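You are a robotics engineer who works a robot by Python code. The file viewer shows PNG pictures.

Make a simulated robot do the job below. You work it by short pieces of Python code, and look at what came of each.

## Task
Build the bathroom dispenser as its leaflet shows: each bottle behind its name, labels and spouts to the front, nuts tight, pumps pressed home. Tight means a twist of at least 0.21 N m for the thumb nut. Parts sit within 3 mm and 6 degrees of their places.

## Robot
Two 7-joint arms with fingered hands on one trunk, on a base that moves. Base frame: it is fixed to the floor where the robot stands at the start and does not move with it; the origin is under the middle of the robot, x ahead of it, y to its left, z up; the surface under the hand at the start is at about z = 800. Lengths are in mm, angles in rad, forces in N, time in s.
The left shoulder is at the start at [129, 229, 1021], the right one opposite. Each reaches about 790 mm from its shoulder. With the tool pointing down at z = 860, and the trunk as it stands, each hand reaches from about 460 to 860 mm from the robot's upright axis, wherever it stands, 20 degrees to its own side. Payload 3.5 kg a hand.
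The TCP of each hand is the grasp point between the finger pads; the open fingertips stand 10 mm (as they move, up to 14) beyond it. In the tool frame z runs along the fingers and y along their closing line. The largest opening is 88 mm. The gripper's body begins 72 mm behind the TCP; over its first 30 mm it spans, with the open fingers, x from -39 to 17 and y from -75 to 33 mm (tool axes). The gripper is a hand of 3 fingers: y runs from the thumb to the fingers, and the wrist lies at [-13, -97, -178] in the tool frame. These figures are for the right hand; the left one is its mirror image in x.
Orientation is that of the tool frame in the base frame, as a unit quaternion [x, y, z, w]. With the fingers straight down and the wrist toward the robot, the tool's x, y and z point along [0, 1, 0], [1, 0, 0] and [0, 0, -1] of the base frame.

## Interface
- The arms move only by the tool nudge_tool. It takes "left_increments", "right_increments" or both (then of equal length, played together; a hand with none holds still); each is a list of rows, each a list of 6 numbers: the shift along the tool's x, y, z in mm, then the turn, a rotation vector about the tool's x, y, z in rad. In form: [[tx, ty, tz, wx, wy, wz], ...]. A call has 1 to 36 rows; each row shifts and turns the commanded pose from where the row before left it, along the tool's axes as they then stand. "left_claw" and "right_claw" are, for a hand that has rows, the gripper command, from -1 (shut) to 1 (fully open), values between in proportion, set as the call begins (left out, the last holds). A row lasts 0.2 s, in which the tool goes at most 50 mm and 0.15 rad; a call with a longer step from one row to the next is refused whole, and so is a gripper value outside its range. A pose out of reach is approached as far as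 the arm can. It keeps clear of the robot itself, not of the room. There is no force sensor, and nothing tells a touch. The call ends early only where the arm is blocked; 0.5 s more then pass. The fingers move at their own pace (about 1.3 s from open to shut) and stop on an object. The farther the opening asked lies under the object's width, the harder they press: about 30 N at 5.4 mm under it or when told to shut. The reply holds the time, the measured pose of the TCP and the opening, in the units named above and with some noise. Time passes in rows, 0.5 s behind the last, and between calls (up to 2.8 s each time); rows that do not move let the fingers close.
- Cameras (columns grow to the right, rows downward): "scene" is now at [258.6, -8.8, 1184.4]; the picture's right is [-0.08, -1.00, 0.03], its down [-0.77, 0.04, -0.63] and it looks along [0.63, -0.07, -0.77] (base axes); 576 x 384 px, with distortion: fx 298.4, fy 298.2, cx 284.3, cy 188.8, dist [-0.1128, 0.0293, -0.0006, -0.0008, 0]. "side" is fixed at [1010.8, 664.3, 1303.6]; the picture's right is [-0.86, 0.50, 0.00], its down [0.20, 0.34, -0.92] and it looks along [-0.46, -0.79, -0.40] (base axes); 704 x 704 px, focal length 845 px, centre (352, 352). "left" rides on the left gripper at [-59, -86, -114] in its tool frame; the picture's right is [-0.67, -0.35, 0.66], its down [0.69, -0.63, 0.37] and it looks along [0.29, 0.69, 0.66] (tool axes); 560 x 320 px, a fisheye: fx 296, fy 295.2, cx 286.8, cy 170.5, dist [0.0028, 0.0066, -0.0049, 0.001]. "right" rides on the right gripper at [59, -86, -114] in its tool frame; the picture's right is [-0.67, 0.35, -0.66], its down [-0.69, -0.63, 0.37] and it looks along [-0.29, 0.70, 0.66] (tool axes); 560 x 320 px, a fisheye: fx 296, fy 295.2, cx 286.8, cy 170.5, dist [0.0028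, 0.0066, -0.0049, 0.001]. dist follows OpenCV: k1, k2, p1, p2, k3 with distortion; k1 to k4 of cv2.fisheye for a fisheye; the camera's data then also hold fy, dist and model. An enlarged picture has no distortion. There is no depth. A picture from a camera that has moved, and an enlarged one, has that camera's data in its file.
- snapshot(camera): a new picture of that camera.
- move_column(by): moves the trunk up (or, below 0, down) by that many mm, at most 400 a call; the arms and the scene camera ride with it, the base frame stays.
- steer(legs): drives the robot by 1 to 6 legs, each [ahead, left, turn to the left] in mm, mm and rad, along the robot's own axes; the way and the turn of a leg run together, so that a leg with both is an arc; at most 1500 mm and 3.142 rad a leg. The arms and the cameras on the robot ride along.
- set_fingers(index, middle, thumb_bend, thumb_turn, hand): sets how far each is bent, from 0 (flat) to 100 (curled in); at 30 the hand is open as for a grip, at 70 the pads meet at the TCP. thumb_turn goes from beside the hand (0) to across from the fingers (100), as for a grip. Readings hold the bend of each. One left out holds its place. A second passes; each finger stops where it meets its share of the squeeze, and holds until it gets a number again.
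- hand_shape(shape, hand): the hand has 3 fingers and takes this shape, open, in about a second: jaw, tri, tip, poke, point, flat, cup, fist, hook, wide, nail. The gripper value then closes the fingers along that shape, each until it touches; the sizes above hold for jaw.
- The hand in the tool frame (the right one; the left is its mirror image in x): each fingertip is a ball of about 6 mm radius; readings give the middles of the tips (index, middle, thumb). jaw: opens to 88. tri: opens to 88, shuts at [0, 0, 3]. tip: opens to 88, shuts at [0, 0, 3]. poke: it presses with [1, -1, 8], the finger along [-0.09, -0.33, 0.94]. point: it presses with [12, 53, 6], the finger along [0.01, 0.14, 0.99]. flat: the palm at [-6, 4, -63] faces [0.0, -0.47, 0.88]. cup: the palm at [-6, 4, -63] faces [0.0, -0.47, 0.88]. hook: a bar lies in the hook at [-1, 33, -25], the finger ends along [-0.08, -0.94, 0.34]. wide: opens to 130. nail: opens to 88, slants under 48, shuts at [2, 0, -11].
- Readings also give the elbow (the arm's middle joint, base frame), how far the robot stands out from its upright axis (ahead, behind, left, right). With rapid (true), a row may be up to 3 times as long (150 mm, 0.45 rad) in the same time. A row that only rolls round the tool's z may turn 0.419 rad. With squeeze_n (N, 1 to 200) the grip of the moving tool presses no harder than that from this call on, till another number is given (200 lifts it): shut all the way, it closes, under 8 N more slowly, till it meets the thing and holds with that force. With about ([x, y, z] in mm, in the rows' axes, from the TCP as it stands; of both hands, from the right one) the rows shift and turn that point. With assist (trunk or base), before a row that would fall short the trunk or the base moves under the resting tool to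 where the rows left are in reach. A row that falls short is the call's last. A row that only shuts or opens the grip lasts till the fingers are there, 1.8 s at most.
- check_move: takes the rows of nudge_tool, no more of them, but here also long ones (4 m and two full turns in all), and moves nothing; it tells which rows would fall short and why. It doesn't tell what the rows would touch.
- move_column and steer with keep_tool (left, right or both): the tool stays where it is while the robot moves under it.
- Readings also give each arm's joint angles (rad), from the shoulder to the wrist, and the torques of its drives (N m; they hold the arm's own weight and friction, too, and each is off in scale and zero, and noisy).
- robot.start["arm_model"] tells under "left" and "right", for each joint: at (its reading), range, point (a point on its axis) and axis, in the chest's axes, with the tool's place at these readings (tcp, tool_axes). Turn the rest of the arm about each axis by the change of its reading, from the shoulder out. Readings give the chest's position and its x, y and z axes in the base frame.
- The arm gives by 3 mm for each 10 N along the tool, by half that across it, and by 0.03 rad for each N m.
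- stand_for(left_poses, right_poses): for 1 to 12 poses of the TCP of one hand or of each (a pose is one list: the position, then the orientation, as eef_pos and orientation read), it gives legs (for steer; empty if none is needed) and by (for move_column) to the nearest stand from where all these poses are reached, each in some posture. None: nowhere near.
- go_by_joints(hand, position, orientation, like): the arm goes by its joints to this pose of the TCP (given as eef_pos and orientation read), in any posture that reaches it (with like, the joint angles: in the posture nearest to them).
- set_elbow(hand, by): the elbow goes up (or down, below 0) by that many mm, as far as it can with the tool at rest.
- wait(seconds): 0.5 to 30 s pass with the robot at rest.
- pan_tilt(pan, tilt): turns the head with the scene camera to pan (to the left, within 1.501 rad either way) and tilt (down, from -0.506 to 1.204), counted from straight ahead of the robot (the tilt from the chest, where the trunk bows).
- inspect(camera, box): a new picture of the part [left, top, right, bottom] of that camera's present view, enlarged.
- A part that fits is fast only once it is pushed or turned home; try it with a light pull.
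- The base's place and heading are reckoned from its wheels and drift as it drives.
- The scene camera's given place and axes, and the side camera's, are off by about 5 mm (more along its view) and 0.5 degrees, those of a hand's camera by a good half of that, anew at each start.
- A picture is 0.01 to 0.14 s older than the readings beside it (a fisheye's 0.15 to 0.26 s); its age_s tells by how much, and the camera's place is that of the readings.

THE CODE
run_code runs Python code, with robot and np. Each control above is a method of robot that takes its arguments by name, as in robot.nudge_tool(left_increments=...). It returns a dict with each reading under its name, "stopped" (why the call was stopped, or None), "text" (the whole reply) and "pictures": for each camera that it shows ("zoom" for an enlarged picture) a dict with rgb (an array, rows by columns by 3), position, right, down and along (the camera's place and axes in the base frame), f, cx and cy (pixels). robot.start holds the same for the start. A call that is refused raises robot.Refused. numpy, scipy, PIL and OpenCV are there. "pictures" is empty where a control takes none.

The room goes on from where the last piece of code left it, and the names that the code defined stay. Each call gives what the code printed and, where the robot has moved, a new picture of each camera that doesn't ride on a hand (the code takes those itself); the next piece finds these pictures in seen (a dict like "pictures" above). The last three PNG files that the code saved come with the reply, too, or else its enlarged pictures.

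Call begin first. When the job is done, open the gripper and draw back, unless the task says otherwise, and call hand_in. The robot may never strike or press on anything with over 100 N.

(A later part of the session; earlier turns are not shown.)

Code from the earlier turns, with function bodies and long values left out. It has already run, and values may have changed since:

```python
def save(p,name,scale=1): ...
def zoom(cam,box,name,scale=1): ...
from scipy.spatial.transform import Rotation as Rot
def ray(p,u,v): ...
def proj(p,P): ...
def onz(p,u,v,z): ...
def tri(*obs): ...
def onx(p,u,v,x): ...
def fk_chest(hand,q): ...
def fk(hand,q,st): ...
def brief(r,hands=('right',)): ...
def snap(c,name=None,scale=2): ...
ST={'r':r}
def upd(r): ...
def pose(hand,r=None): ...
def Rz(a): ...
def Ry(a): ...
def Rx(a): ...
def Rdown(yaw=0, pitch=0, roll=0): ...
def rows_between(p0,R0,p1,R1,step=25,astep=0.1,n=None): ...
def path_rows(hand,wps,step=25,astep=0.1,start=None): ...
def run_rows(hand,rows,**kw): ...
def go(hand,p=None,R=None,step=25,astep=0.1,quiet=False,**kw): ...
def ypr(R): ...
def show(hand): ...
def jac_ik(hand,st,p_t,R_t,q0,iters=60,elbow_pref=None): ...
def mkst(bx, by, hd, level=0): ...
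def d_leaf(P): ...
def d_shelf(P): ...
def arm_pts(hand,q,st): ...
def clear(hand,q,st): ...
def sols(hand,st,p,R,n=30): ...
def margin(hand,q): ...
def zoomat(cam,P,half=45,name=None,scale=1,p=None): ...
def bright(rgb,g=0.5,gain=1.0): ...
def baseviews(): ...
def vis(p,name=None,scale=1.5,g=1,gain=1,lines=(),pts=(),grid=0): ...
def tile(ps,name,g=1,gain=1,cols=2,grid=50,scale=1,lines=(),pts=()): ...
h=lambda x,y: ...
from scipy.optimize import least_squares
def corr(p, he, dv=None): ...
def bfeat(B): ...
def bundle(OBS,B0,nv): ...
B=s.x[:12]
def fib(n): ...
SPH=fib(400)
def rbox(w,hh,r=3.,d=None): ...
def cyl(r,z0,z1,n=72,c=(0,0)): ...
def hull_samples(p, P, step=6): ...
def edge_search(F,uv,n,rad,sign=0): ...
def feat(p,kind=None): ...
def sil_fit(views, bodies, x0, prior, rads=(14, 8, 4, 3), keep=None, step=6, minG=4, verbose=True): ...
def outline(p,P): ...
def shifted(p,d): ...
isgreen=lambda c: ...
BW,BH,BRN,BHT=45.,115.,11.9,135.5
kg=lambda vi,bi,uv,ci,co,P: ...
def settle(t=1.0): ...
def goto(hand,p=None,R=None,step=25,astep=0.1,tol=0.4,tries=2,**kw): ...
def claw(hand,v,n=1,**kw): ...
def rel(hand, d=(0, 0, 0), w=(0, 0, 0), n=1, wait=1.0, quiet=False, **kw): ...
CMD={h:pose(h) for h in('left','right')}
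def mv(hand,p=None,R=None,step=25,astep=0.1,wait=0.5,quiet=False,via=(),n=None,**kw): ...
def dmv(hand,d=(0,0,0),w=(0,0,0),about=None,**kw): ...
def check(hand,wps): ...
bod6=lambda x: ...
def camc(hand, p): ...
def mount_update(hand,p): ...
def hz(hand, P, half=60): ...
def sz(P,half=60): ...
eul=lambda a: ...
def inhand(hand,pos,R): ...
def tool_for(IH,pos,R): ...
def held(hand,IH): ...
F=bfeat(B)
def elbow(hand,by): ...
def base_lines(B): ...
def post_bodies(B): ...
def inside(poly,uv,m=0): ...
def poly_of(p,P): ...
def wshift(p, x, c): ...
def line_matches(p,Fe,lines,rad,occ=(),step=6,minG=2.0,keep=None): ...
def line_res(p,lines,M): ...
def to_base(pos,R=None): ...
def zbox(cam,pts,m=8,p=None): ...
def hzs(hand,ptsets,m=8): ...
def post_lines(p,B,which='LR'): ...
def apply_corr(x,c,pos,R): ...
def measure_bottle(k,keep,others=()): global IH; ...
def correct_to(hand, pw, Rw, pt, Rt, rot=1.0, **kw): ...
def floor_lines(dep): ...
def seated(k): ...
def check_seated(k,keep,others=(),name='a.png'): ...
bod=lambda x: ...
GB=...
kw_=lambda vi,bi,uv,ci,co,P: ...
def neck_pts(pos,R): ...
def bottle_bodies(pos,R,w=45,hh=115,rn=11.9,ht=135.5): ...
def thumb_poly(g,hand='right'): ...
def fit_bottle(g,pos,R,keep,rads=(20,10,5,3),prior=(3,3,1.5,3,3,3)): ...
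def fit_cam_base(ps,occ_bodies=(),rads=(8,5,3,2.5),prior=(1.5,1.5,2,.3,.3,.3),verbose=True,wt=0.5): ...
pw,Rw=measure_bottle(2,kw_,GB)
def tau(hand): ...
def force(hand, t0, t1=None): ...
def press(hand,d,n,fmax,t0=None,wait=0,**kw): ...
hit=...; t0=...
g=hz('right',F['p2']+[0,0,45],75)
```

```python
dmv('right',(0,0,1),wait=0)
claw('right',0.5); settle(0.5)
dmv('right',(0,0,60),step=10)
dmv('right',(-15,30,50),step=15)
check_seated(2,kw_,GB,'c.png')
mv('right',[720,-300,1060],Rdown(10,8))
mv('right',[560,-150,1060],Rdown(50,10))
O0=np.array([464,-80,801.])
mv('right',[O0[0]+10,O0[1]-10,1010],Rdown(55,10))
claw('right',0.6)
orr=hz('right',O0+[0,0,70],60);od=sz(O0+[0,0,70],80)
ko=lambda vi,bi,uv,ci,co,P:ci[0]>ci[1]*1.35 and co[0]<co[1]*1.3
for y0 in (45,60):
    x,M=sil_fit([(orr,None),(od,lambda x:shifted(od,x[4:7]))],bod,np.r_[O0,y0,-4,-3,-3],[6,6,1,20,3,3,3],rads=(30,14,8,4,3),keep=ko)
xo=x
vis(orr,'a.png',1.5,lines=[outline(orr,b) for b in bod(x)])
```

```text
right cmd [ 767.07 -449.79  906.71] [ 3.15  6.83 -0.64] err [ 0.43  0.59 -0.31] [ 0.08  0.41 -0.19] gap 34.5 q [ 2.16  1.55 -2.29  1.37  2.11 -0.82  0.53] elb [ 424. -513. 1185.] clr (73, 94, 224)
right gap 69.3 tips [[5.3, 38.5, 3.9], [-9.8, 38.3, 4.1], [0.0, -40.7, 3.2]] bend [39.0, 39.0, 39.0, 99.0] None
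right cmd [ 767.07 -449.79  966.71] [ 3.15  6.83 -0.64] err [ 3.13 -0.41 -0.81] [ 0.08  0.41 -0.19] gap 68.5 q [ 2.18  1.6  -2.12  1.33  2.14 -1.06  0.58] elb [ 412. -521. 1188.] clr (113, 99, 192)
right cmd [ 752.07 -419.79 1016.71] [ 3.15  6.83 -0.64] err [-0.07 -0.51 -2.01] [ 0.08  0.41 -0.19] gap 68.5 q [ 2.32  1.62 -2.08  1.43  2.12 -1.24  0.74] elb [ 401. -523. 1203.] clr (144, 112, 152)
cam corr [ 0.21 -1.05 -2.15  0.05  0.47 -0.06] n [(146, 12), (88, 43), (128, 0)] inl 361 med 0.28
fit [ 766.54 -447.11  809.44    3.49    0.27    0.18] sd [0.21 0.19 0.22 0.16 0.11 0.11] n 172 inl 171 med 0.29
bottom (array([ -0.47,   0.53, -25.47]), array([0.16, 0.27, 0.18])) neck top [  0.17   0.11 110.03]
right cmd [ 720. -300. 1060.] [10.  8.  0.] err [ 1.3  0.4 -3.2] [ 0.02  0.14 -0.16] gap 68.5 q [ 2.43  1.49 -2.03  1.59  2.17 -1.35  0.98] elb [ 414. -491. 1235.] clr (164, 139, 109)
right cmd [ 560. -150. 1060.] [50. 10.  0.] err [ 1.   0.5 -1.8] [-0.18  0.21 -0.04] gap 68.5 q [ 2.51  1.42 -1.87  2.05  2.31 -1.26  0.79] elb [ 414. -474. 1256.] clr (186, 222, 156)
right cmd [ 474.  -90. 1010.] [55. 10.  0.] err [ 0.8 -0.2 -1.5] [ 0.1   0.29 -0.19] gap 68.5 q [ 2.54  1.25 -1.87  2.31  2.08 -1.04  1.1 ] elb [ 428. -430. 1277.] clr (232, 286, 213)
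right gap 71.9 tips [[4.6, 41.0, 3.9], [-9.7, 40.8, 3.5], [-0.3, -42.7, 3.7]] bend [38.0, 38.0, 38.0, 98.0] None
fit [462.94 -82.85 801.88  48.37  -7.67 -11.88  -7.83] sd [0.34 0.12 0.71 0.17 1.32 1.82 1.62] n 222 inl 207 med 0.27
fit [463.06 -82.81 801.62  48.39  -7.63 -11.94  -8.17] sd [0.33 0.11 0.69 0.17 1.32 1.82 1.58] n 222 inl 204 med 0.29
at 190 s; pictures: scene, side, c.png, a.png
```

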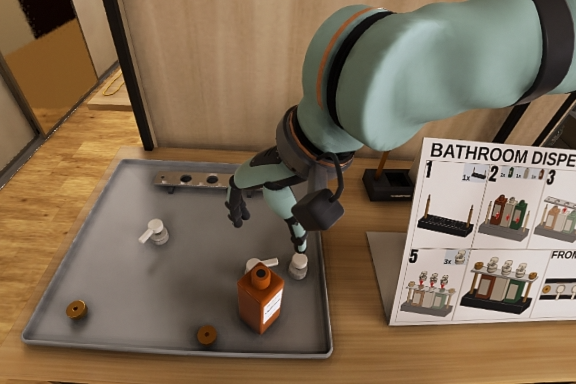

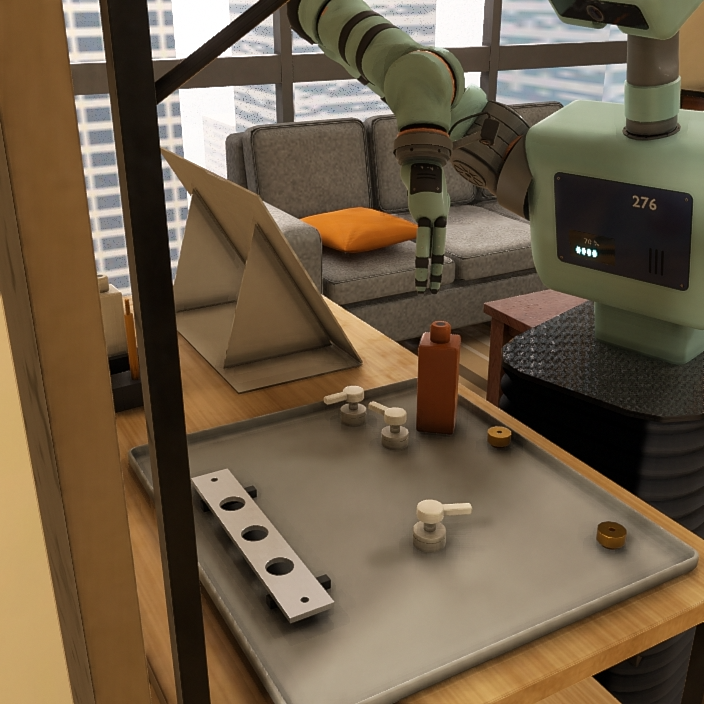

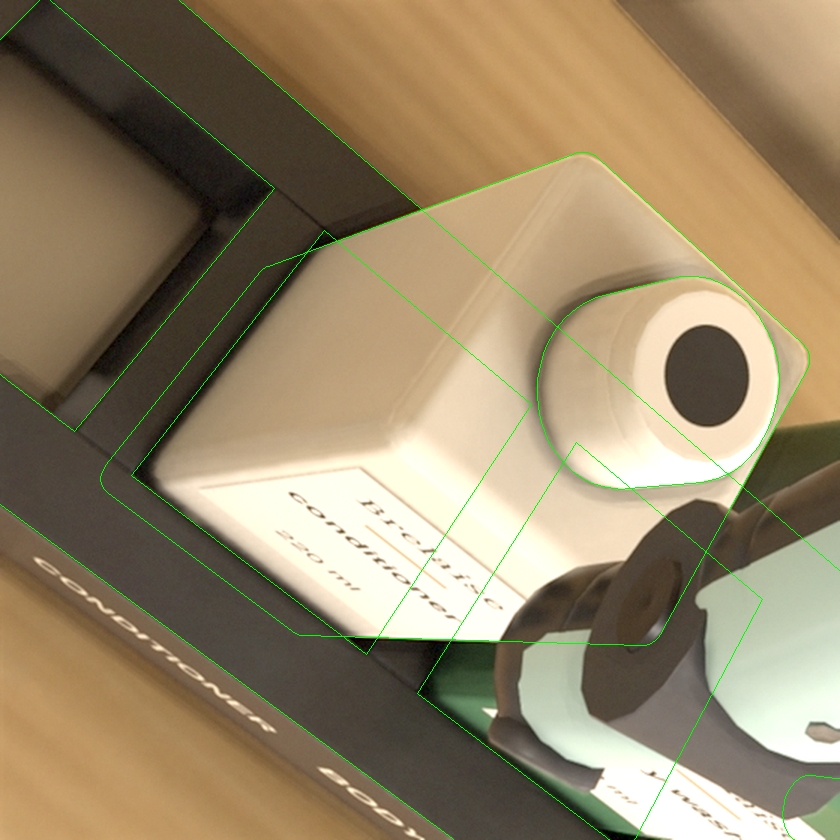

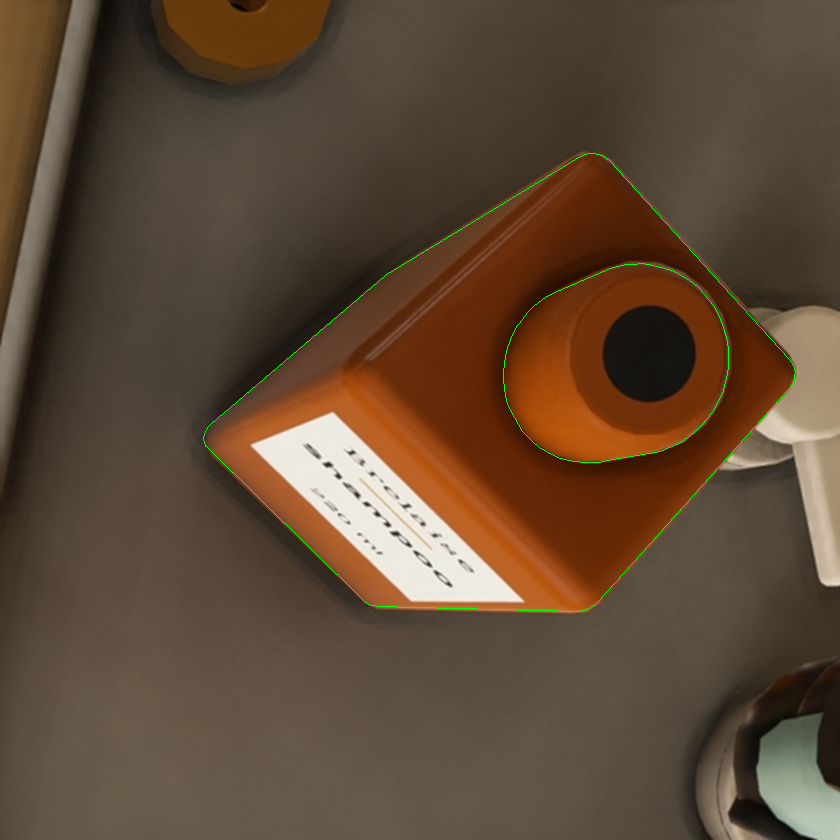

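```python
O=xo[:3].copy();Oyaw=xo[3]
mv('right',[O[0],O[1],965],Rdown(Oyaw,10),step=15)
g=hzs('right',[np.concatenate(bod(xo))[::20]],12)[0]
x,M=sil_fit([(g,None)],bod,np.r_[O,Oyaw],[5,5,2,10],rads=(25,14,8,4,3),keep=ko)
if len(M)>80 and np.linalg.norm(x[:2]-O[:2])<4:
    O=x[:3].copy();Oyaw=x[3]
    mv('right',np.r_[O[:2],900]+Rdown(Oyaw)[:,0]*0.8,Rdown(Oyaw,10),step=12)
    g=hzs('right',[np.concatenate(bod(x))[::20]],12)[0]
    x,M=sil_fit([(g,None)],bod,np.r_[O,Oyaw],[5,5,2,10],rads=(14,8,4,3),keep=ko)
vis(g,'b.png',1.5,lines=[outline(g,b) for b in bod(x)])
```

```text
right cmd [463.06 -82.81 965.  ] [48.39 10.   -0.  ] err [ 3.24 -1.29 -2.7 ] [-0.02  0.41  0.31] gap 72.2 q [ 2.49  1.16 -1.93  2.38  1.83 -0.99  1.41] elb [ 445. -402. 1277.] clr (221, 285, 213)
fit [461.07 -82.06 801.74  48.42] sd [0.36 0.08 0.56 0.2 ] n 76 inl 76 med 0.23
at 192 s; pictures: scene, side, b.png
```

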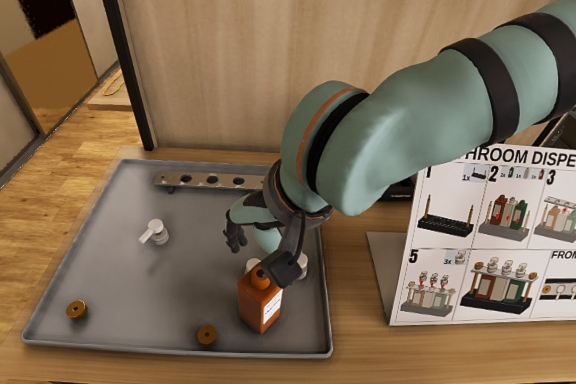

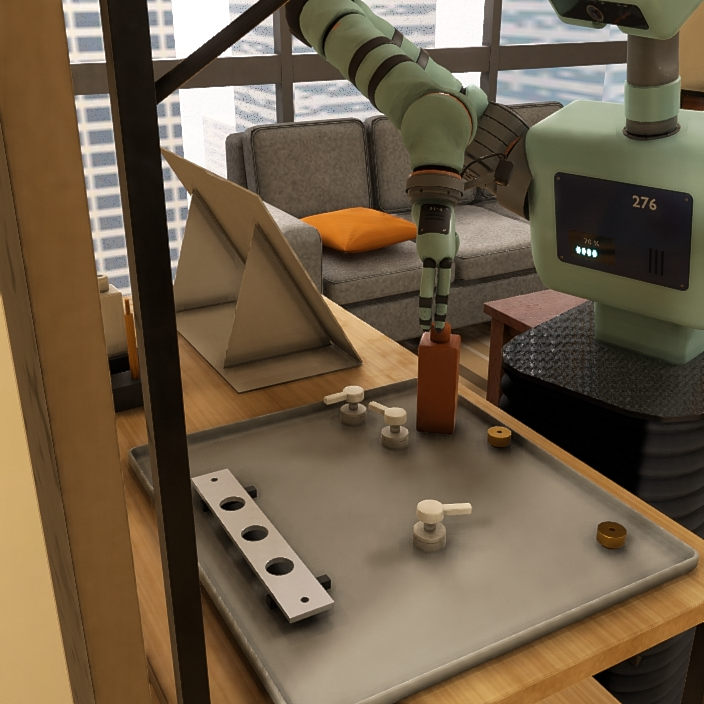

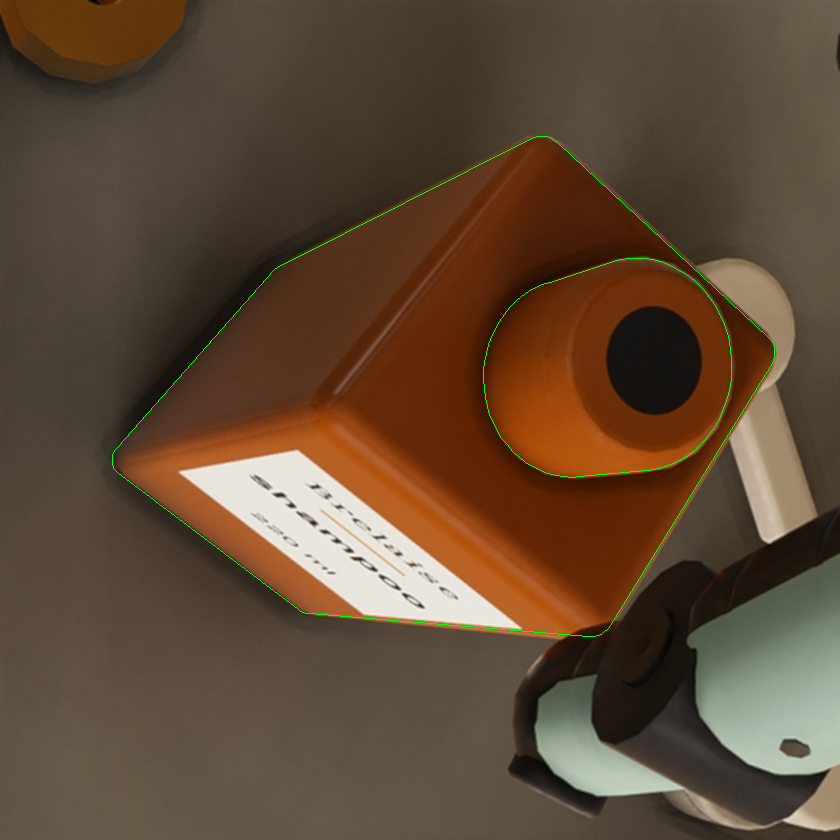

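```python
ko=lambda vi,bi,uv,ci,co,P:ci[0]/ci[1]>1.17 and ci[0]/ci[1]>co[0]/co[1]+0.06
x,M=sil_fit([(g,None)],bod,x,[5,5,2,10],rads=(8,4,3),keep=ko)
O=x[:3].copy();Oyaw=x[3]
mv('right',np.r_[O[:2],901]+Rdown(Oyaw)[:,0]*0.8,Rdown(Oyaw,10),step=12)
g=hzs('right',[np.concatenate(bod(x))[::20]],12)[0]
x,M=sil_fit([(g,None)],bod,np.r_[O,Oyaw],[5,5,2,10],rads=(14,8,4,3),keep=ko)
vis(g,'b.png',1,lines=[outline(g,b) for b in bod(x)])
if np.linalg.norm(x[:2]-O[:2])<2.5 and len(M)>60:
    mv('right',np.r_[x[:2],901]+Rdown(Oyaw)[:,0]*0.8)
    claw('right',-1,squeeze_n=25); settle(0.5)
    IH=inhand('right',x[:3],Rz(x[3]))
    dmv('right',(0,0,60),step=10)
    pos,R=held('right',IH)
    g=hzs('right',[rbox(BW,BH)[::50]@R.T+pos])[0]
    x=fit_bottle(g,pos,R,ko); IH=inhand('right',x[:3],eul(x[3:6]))
    vis(g,'c.png',1,lines=[outline(g,b) for b in bod6(x)])
```

```text
fit [461.13 -81.95 801.66  48.59] sd [0.08 0.03 0.15 0.13] n 167 inl 144 med 0.4
right cmd [460.53 -81.42 901.  ] [48.59 10.    0.  ] err [ 0.17 -0.38  0.5 ] [-0.21  0.59 -0.04] gap 72.2 q [ 2.35  1.06 -1.99  2.42  1.49 -0.94  1.64] elb [ 473. -377. 1251.] clr (184, 266, 200)
fit [462.71 -82.62 800.72  48.7 ] sd [0.08 0.05 0.16 0.18] n 124 inl 112 med 0.23
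right cmd [462.11 -82.09 901.  ] [48.59 10.    0.  ] err [ 1.39 -0.21  0.5 ] [-0.09  0.55  0.  ] gap 72.2 q [ 2.35  1.07 -1.99  2.42  1.49 -0.94  1.63] elb [ 472. -379. 1248.] clr (183, 264, 201)
right gap 47.9 tips [[5.2, 27.9, 3.8], [-10.1, 27.7, 2.7], [0.3, -31.6, 3.0]] bend [49.0, 51.0, 46.0, 99.0] None
right cmd [462.11 -82.09 961.  ] [48.59 10.    0.  ] err [ 3.29 -1.01 -0.7 ] [-0.09  0.55  0.  ] gap 35.4 q [ 2.5   1.15 -1.95  2.38  1.81 -0.97  1.43] elb [ 447. -398. 1277.] clr (220, 285, 212)
fit [458.93 -83.92 862.51  48.33   1.27   0.56] sd [0.12 0.05 0.55 0.17 0.2  0.09] n 134 inl 126 med 0.12
at 199 s; pictures: scene, side, b.png, c.png
```

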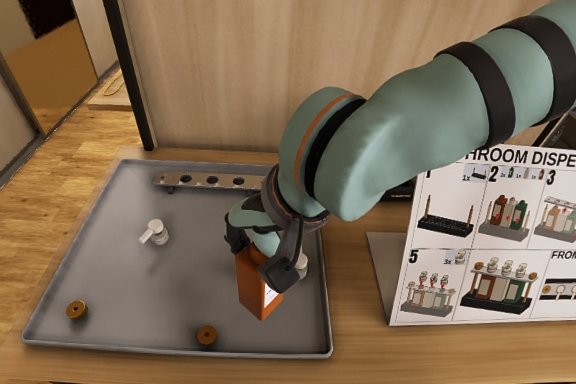

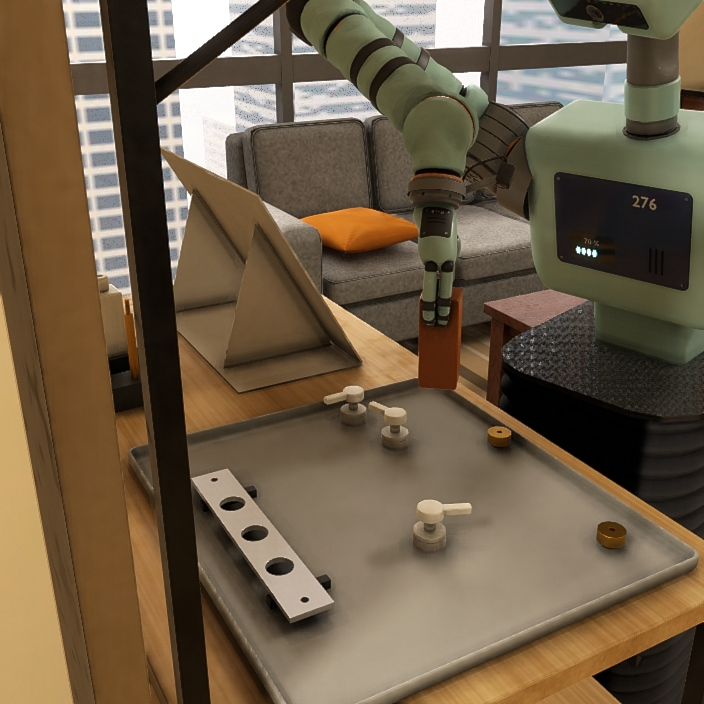

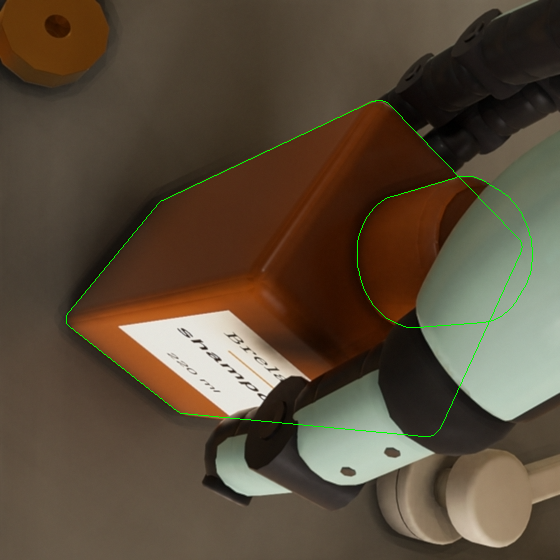

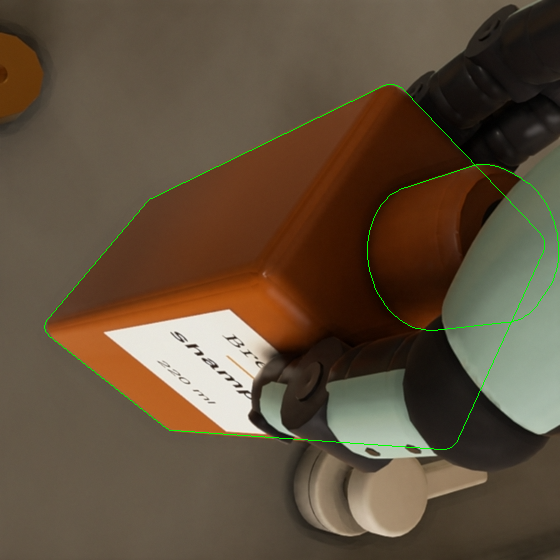

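```python
pt,Rt=tool_for(IH,np.r_[F['p1'][:2],968],Rz(B[3])); print(pt,ypr(Rt))
mv('right',[560,-90,1030],step=20)
mv('right',[660,-130,1068],Rdown(25,10),step=20,astep=0.08)
mv('right',[735,-220,1068],Rt,step=20,astep=0.08)
mv('right',pt,Rt,step=20)
GB=bottle_bodies(*seated(3))+bottle_bodies(*seated(2))
pw,Rw=measure_bottle(1,ko,GB)
if np.abs(to_base(pw)[:2]-[0,B[8]]).max()<5:
    correct_to('right',pw,Rw,F['p1']+[0,0,120],Rz(B[3]),step=10)
    dmv('right',(0,0,-90),step=12)
    elbow('right',60)
    dmv('right',(0,0,-21),step=8)
    pw,Rw=measure_bottle(1,ko,GB)
```

```text
[ 764.99 -389.99 1066.55] [ 3.5   8.73 -0.57]
right cmd [ 560.  -90. 1030.] [48.59 10.    0.  ] err [ 0.3  0.6 -3.1] [-0.1   0.2   0.13] gap 35.1 q [ 2.48  1.22 -1.9   2.02  2.19 -1.11  0.93] elb [ 445. -417. 1270.] clr (205, 248, 179)
right cmd [ 660. -130. 1068.] [25. 10. -0.] err [ 4.3  1.1 -1.8] [ 0.05  0.4  -0.01] gap 35.3 q [ 2.49  1.17 -1.98  1.66  2.27 -1.28  1.06] elb [ 444. -404. 1275.] clr (204, 232, 105)
right cmd [ 735. -220. 1068.] [ 3.5   8.73 -0.57] err [ 2.4 -1.1 -0.8] [-0.23  0.29 -0.03] gap 34.8 q [ 2.48  1.22 -2.1   1.46  2.23 -1.36  1.19] elb [ 443. -419. 1265.] clr (188, 195, 97)
right cmd [ 764.99 -389.99 1066.55] [ 3.5   8.73 -0.57] err [ 1.21  0.49 -1.95] [-0.23  0.29 -0.03] gap 34.8 q [ 2.36  1.48 -2.06  1.27  2.25 -1.38  0.76] elb [ 419. -492. 1229.] clr (194, 163, 102)
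fit [ 762.09 -392.05  967.02    2.93    1.25   -1.49] sd [0.08 0.08 0.37 0.21 0.14 0.07] n 128 inl 116 med 0.24
cam corr [-0.18  0.59 -4.2  -0.35  0.09 -0.07] n [(145, 8), (140, 26), (62, 0)] inl 374 med 0.14
bottle bottom relative to pocket 1 [ -2.36  -2.9  128.16] ypr [-0.46  1.36 -1.84]
right cmd [ 764.99 -390.26 1058.44] [4.2  7.35 1.27] err [ 1.21  0.86 -2.44] [ 0.05  0.16 -0.06] gap 34.8 q [ 2.34  1.52 -2.05  1.31  2.23 -1.32  0.75] elb [ 417. -498. 1223.] clr (185, 155, 112)
right cmd [ 764.99 -390.26  968.44] [4.2  7.35 1.27] err [ 0.51  0.76 -1.54] [ 0.05  0.16 -0.06] gap 34.4 q [ 2.21  1.54 -2.12  1.43  2.09 -1.05  0.74] elb [ 423. -508. 1200.] clr (117, 97, 188)
elbow [ 421. -490. 1228.] q [ 2.43  1.46 -2.47  1.42  2.22 -0.91  0.64] err [ 1.61 -0.24 -1.84] clr (125, 98, 176) None
right cmd [ 764.99 -390.26  947.44] [4.2  7.35 1.27] err [0.71 1.36 0.26] [ 0.04  0.16 -0.22] gap 34.4 q [ 2.36  1.47 -2.41  1.45  2.15 -0.87  0.67] elb [ 425. -492. 1217.] clr (107, 92, 190)
fit [ 763.07 -387.61  849.56    3.38   -0.38    1.  ] sd [0.08 0.07 0.37 0.17 0.14 0.07] n 134 inl 120 med 0.18
cam corr [-3.38 -0.11 -2.75 -0.01 -0.76 -0.18] n [(111, 17), (88, 68), (92, 25)] inl 384 med 0.16
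bottle bottom relative to pocket 1 [-1.07  1.93 12.91] ypr [-0.12 -1.14  0.95]
at 216 s; pictures: scene, side, a.png, b.png
```

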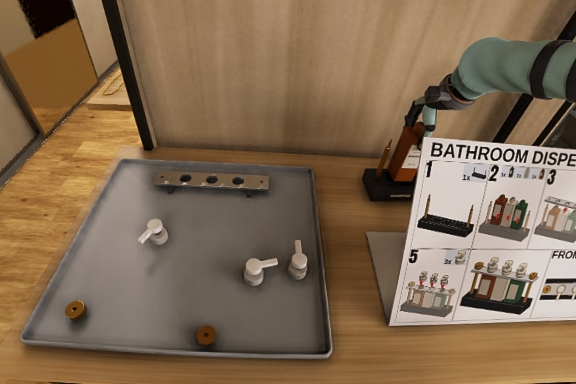

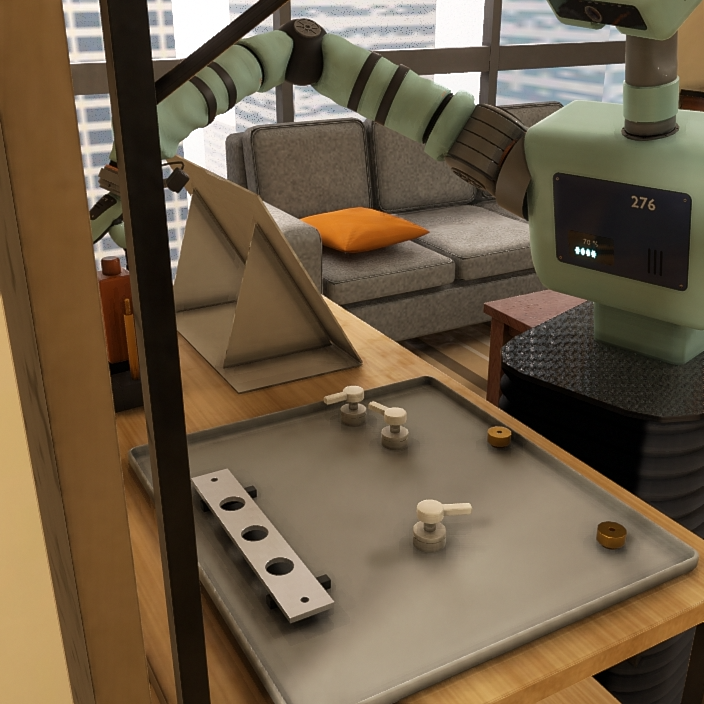

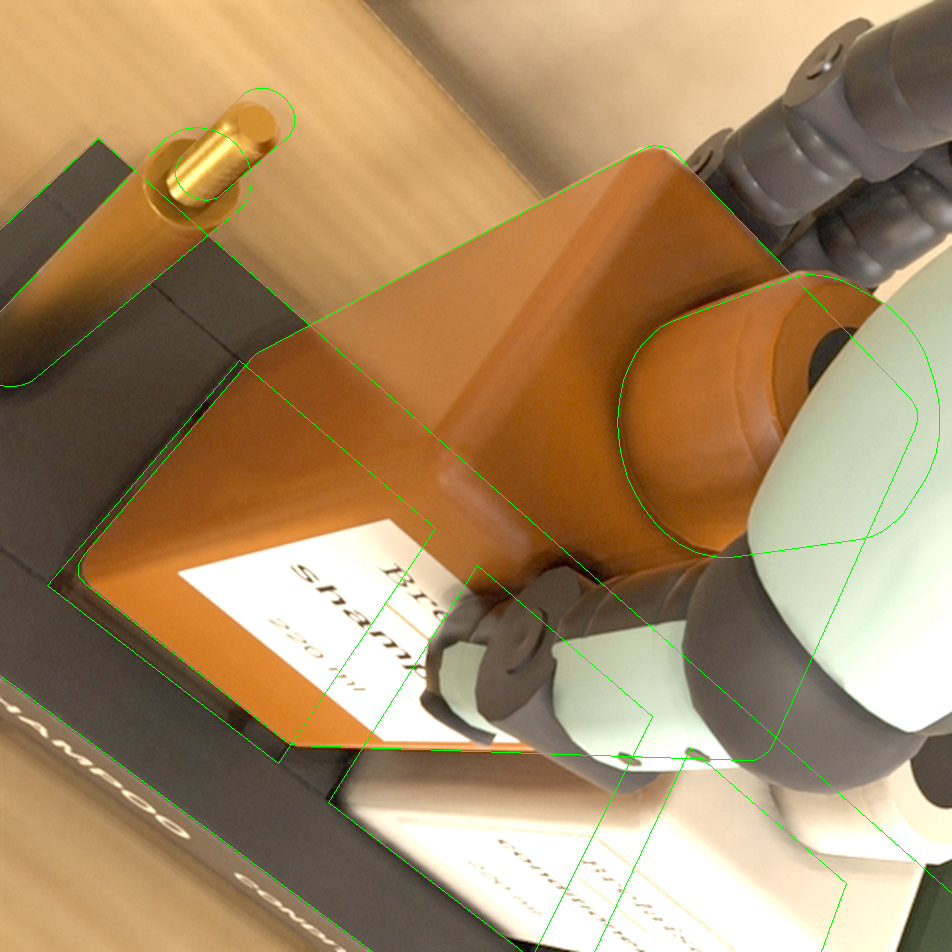

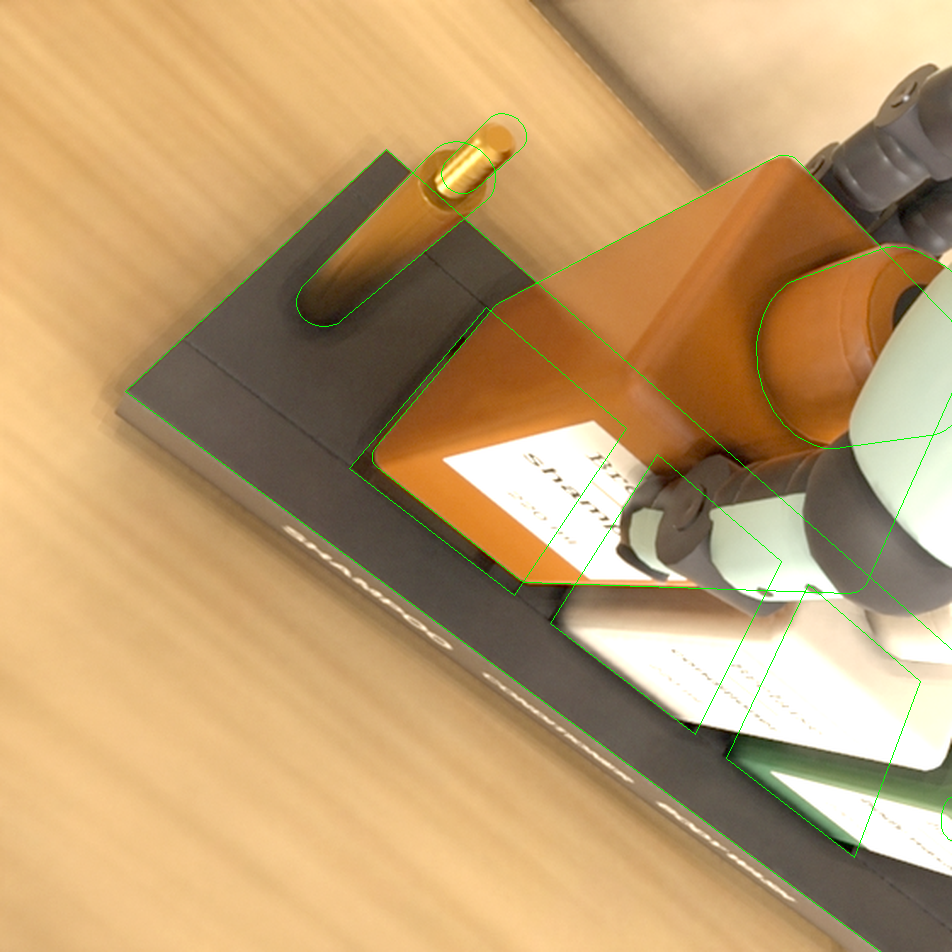

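```python
ph,Rh=held('right',IH)
correct_to('right',pw,Rh,F['p1']+[0,0,6],Rz(B[3]),step=4)
pw,Rw=measure_bottle(1,ko,GB)
e=(F['p1']-pw)[:2]; print(e)
if np.abs(e).max()<2:
    dmv('right',(e[0],e[1],-2),wait=0)
    t0=tau('right')
    hit=press('right',(0,0,-3),4,5,t0)
    if not hit:
        elbow('right',40); dmv('right',(0,0,-4),wait=0); t0=tau('right')
        hit=press('right',(0,0,-3),7,4,t0)
    g=hz('right',F['p1']+[0,0,45],75); vis(g,'c.png',1.2,0.7,1.2)
```

```text
right cmd [ 766.72 -390.38  940.55] [4.   7.74 0.26] err [-0.42  1.48 -0.75] [0.09 0.12 0.07] gap 34.4 q [ 2.29  1.48 -2.33  1.45  2.1  -0.9   0.7 ] elb [ 429. -497. 1208.] clr (102, 92, 197)
fit [ 764.04 -389.04  842.64    3.89    0.06    0.22] sd [0.07 0.07 0.33 0.18 0.12 0.07] n 129 inl 118 med 0.13
cam corr [-3.5  -0.05 -3.41  0.03 -0.85 -0.06] n [(116, 18), (81, 71), (92, 26)] inl 387 med 0.18
bottle bottom relative to pocket 1 [0.16 0.82 5.38] ypr [ 0.5  -0.79  0.19]
[-0.12 -0.83]
right cmd [ 766.6  -391.21  938.55] [4.   7.74 0.26] err [ 0.4   2.11 -0.75] [0.01 0.2  0.08] gap 34.4 q [ 2.28  1.49 -2.3   1.45  2.09 -0.92  0.72] elb [ 429. -498. 1204.] clr (101, 94, 198)
z cmd 935.6 err [ 0.9   1.21 -1.85] F [-0.5 -0.  -0.2] gap 34.4 clr (98, 95, 200)
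z cmd 932.6 err [-0.5   0.81 -1.55] F [ 1.3  0.2 -1.6] gap 34.4 clr (93, 91, 206)
z cmd 929.6 err [ 0.9   1.81 -1.65] F [-0.9 -0.2  0.1] gap 34.4 clr (89, 92, 211)
z cmd 926.6 err [ 0.9   1.61 -1.15] F [-0.5 -0.2 -0.2] gap 34.4 clr (89, 94, 211)
elbow [ 435. -481. 1218.] q [ 2.36  1.42 -2.5   1.44  2.17 -0.78  0.65] err [ 0.8   1.71 -1.15] clr (97, 93, 194) None
right cmd [ 766.6  -391.21  922.55] [4.   7.74 0.26] err [ 1.    0.41 -2.35] [-0.09  0.28 -0.08] gap 34.4 q [ 2.35  1.42 -2.5   1.44  2.16 -0.77  0.64] elb [ 435. -478. 1216.] clr (94, 94, 196)
z cmd 919.6 err [ 1.2   1.01 -2.25] F [-1.  -0.4  2. ] gap 34.4 clr (89, 94, 201)
z cmd 916.6 err [ 0.4   1.31 -1.75] F [ 1.5  0.2 -0.7] gap 34.4 clr (86, 95, 205)
z cmd 913.6 err [1.2  1.01 0.15] F [-0.2 -0.2  1.1] gap 34.4 clr (82, 94, 210)
z cmd 910.6 err [ 1.2   2.71 -0.35] F [ 0.4 -0.3  0.8] gap 34.4 clr (80, 94, 212)
z cmd 907.6 err [ 0.4   1.81 -0.15] F [1.6 0.2 1.1] gap 34.4 clr (78, 95, 214)
right cmd [ 766.6  -391.21  904.55] [4.   7.74 0.26] err [-0.9   1.51  2.55] [ 0.08 -0.04 -0.17] gap 34.6 q [ 2.19  1.48 -2.29  1.46  2.03 -0.82  0.72] elb [ 434. -497. 1195.] clr (76, 93, 217)
z cmd 904.6 err [-0.9   1.51  2.55] F [-0.2  0.3  7.6] gap 34.6 clr (76, 93, 217)
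at 226 s; pictures: scene, side, a.png, b.png, c.png
```

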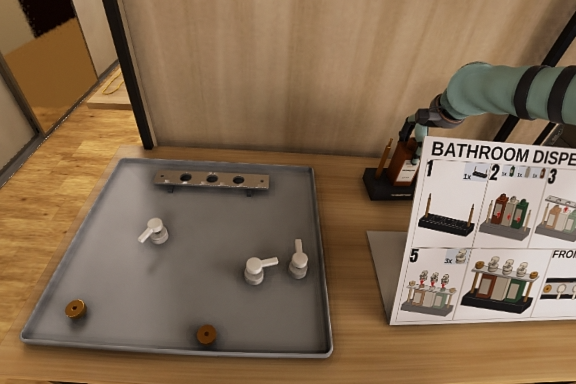

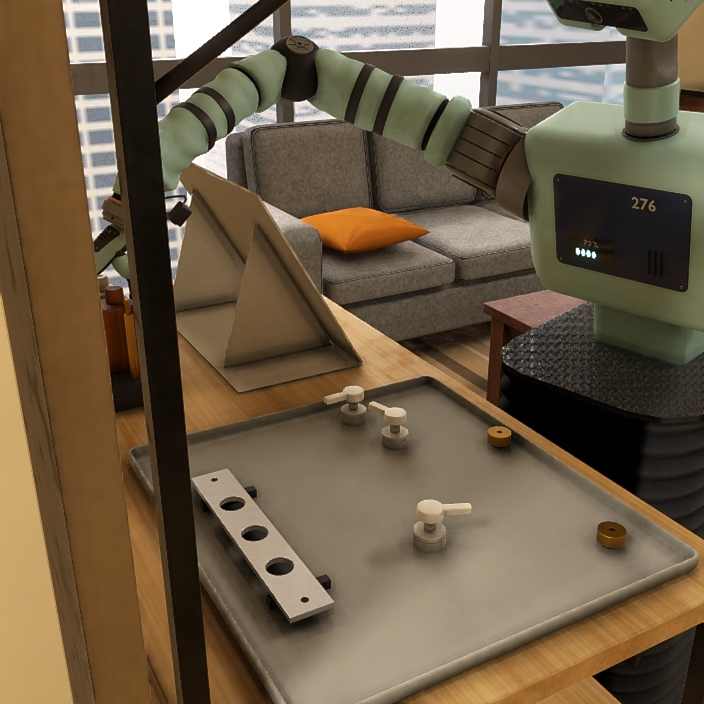

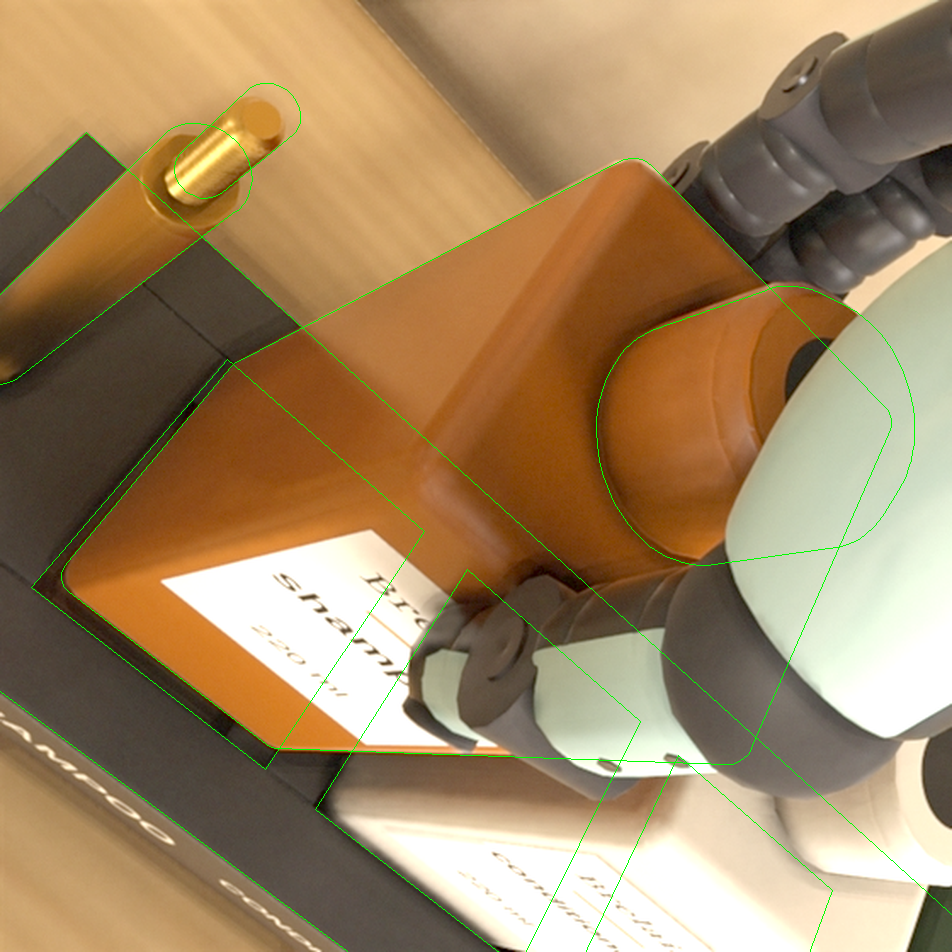

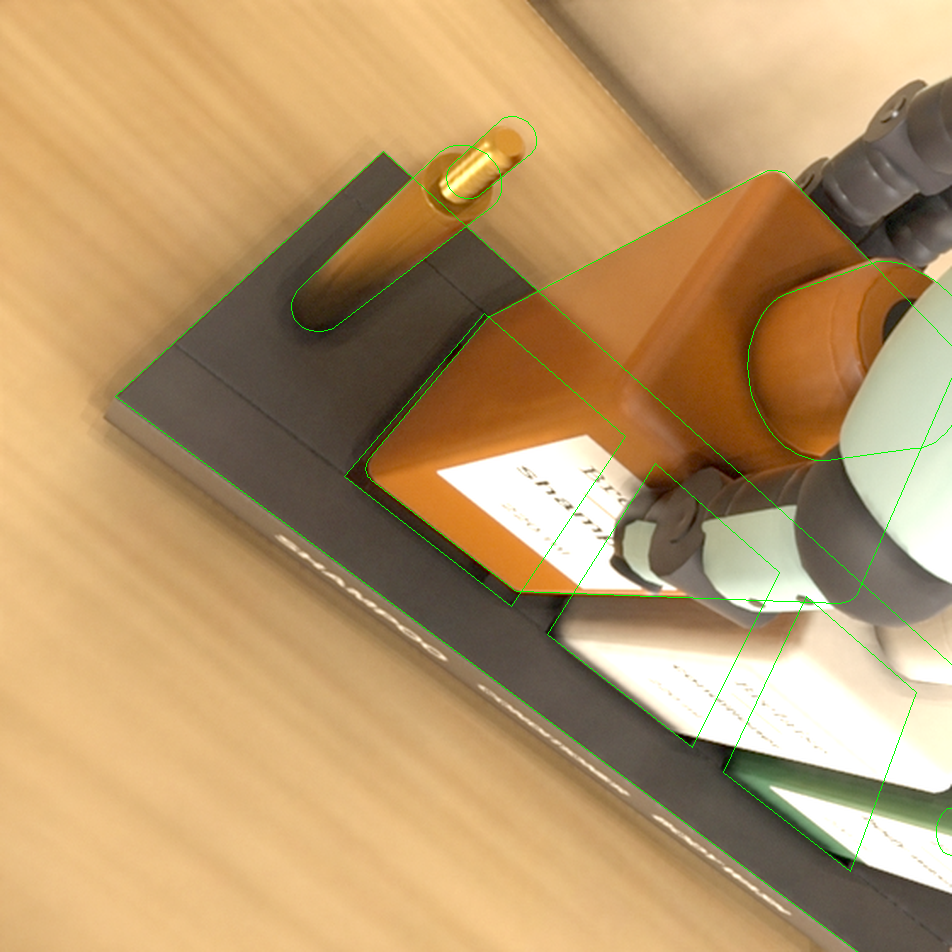

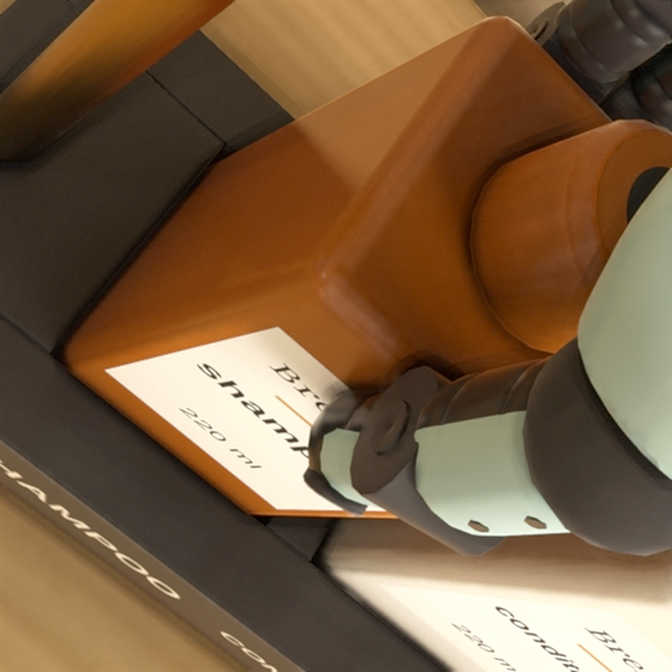

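```python
dmv('right',(0,0,1.5),wait=0)
claw('right',0.5); settle(0.5)
dmv('right',(0,0,60),step=10)
dmv('right',(-15,0,45),step=15)
check_seated(1,ko,GB,'c.png')
def ball(P,r): return np.array(P)+r*np.array([[1,0,0],[-1,0,0],[0,1,0],[0,-1,0],[0,0,1],[0,0,-1]])
def topviews():
    ps=hzs('right',[ball(F['studL']-[0,0,10],14),ball(F['studR']-[0,0,10],14),np.array([F[n] for n in('FL','BL','FR','BR','studL','studR')])])
    return dict(L=ps[0],R=ps[1],all=ps[2],st=ST['r'],cmd=CMD['right'])
T=[]
mv('right',[760,-500,1030],Rdown(3,10)); T.append(topviews())
mv('right',[770,-590,1020],Rdown(3,10)); T.append(topviews())
mv('right',[770,-470,1020],Rdown(50,10)); T.append(topviews())
tile([t[k] for t in T for k in 'LR'],'a.png',0.8,1.3,cols=2,scale=0.9,pts=[F['studL'],F['studR'],F['shL'],F['shR']])
tile([t['all'] for t in T],'b.png',0.8,1.3,cols=2,scale=1.3,grid=0,lines=base_lines(B))
```

```text
right cmd [ 766.6  -391.21  906.05] [4.   7.74 0.26] err [-0.6   0.31  0.15] [0.01 0.04 0.08] gap 34.6 q [ 2.15  1.49 -2.22  1.46  2.01 -0.85  0.74] elb [ 436. -501. 1188.] clr (76, 94, 219)
right gap 66.9 tips [[5.1, 39.6, 4.4], [-9.9, 38.3, 2.7], [0.5, -39.5, 3.5]] bend [40.0, 40.0, 39.0, 99.0] None
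right cmd [ 766.6  -391.21  966.05] [4.   7.74 0.26] err [ 0.5  -0.89 -2.45] [ 0.08  0.28 -0.09] gap 66.5 q [ 2.21  1.53 -2.12  1.42  2.09 -1.06  0.74] elb [ 424. -506. 1199.] clr (116, 99, 188)
right cmd [ 751.6  -391.21 1011.05] [4.   7.74 0.26] err [ 1.5   1.71 -2.35] [ 0.08  0.12 -0.09] gap 66.5 q [ 2.31  1.57 -2.09  1.45  2.13 -1.22  0.79] elb [ 411. -512. 1209.] clr (144, 112, 155)
cam corr [-0.38  0.28 -4.57  0.01 -0.27 -0.11] n [(104, 13), (77, 44), (81, 26)] inl 342 med 0.12
fit [ 762.45 -389.6   806.25    3.7     0.26    0.62] sd [0.37 0.26 0.38 0.21 0.27 0.22] n 93 inl 89 med 0.22
bottom (array([ -1.22,  58.18, -28.66]), array([0.38, 0.26, 0.62])) neck top [ -0.6   56.73 106.83]
right cmd [ 760. -500. 1030.] [ 3. 10.  0.] err [ 0.8 -1.  -1.7] [-0.06  0.39  0.1 ] gap 66.5 q [ 2.24  1.61 -2.05  1.1   2.34 -1.35  0.44] elb [ 408. -519. 1200.] clr (161, 137, 136)
right cmd [ 770. -590. 1020.] [ 3. 10.  0.] err [ 1.8 -0.6 -2.2] [0.02 0.15 0.09] gap 66.5 q [ 1.99  1.51 -1.94  0.62  2.58 -1.44  0.07] elb [ 436. -509. 1173.] clr (144, 136, 147)
right cmd [ 770. -470. 1020.] [50. 10.  0.] err [ 0.3 -1.3 -2.1] [-0.25  0.35 -0.04] gap 66.5 q [ 1.75  1.43 -1.36  0.74  2.62 -1.76 -0.33] elb [ 454. -491. 1154.] clr (126, 122, 147)
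at 241 s; pictures: scene, side, c.png, a.png, b.png
```

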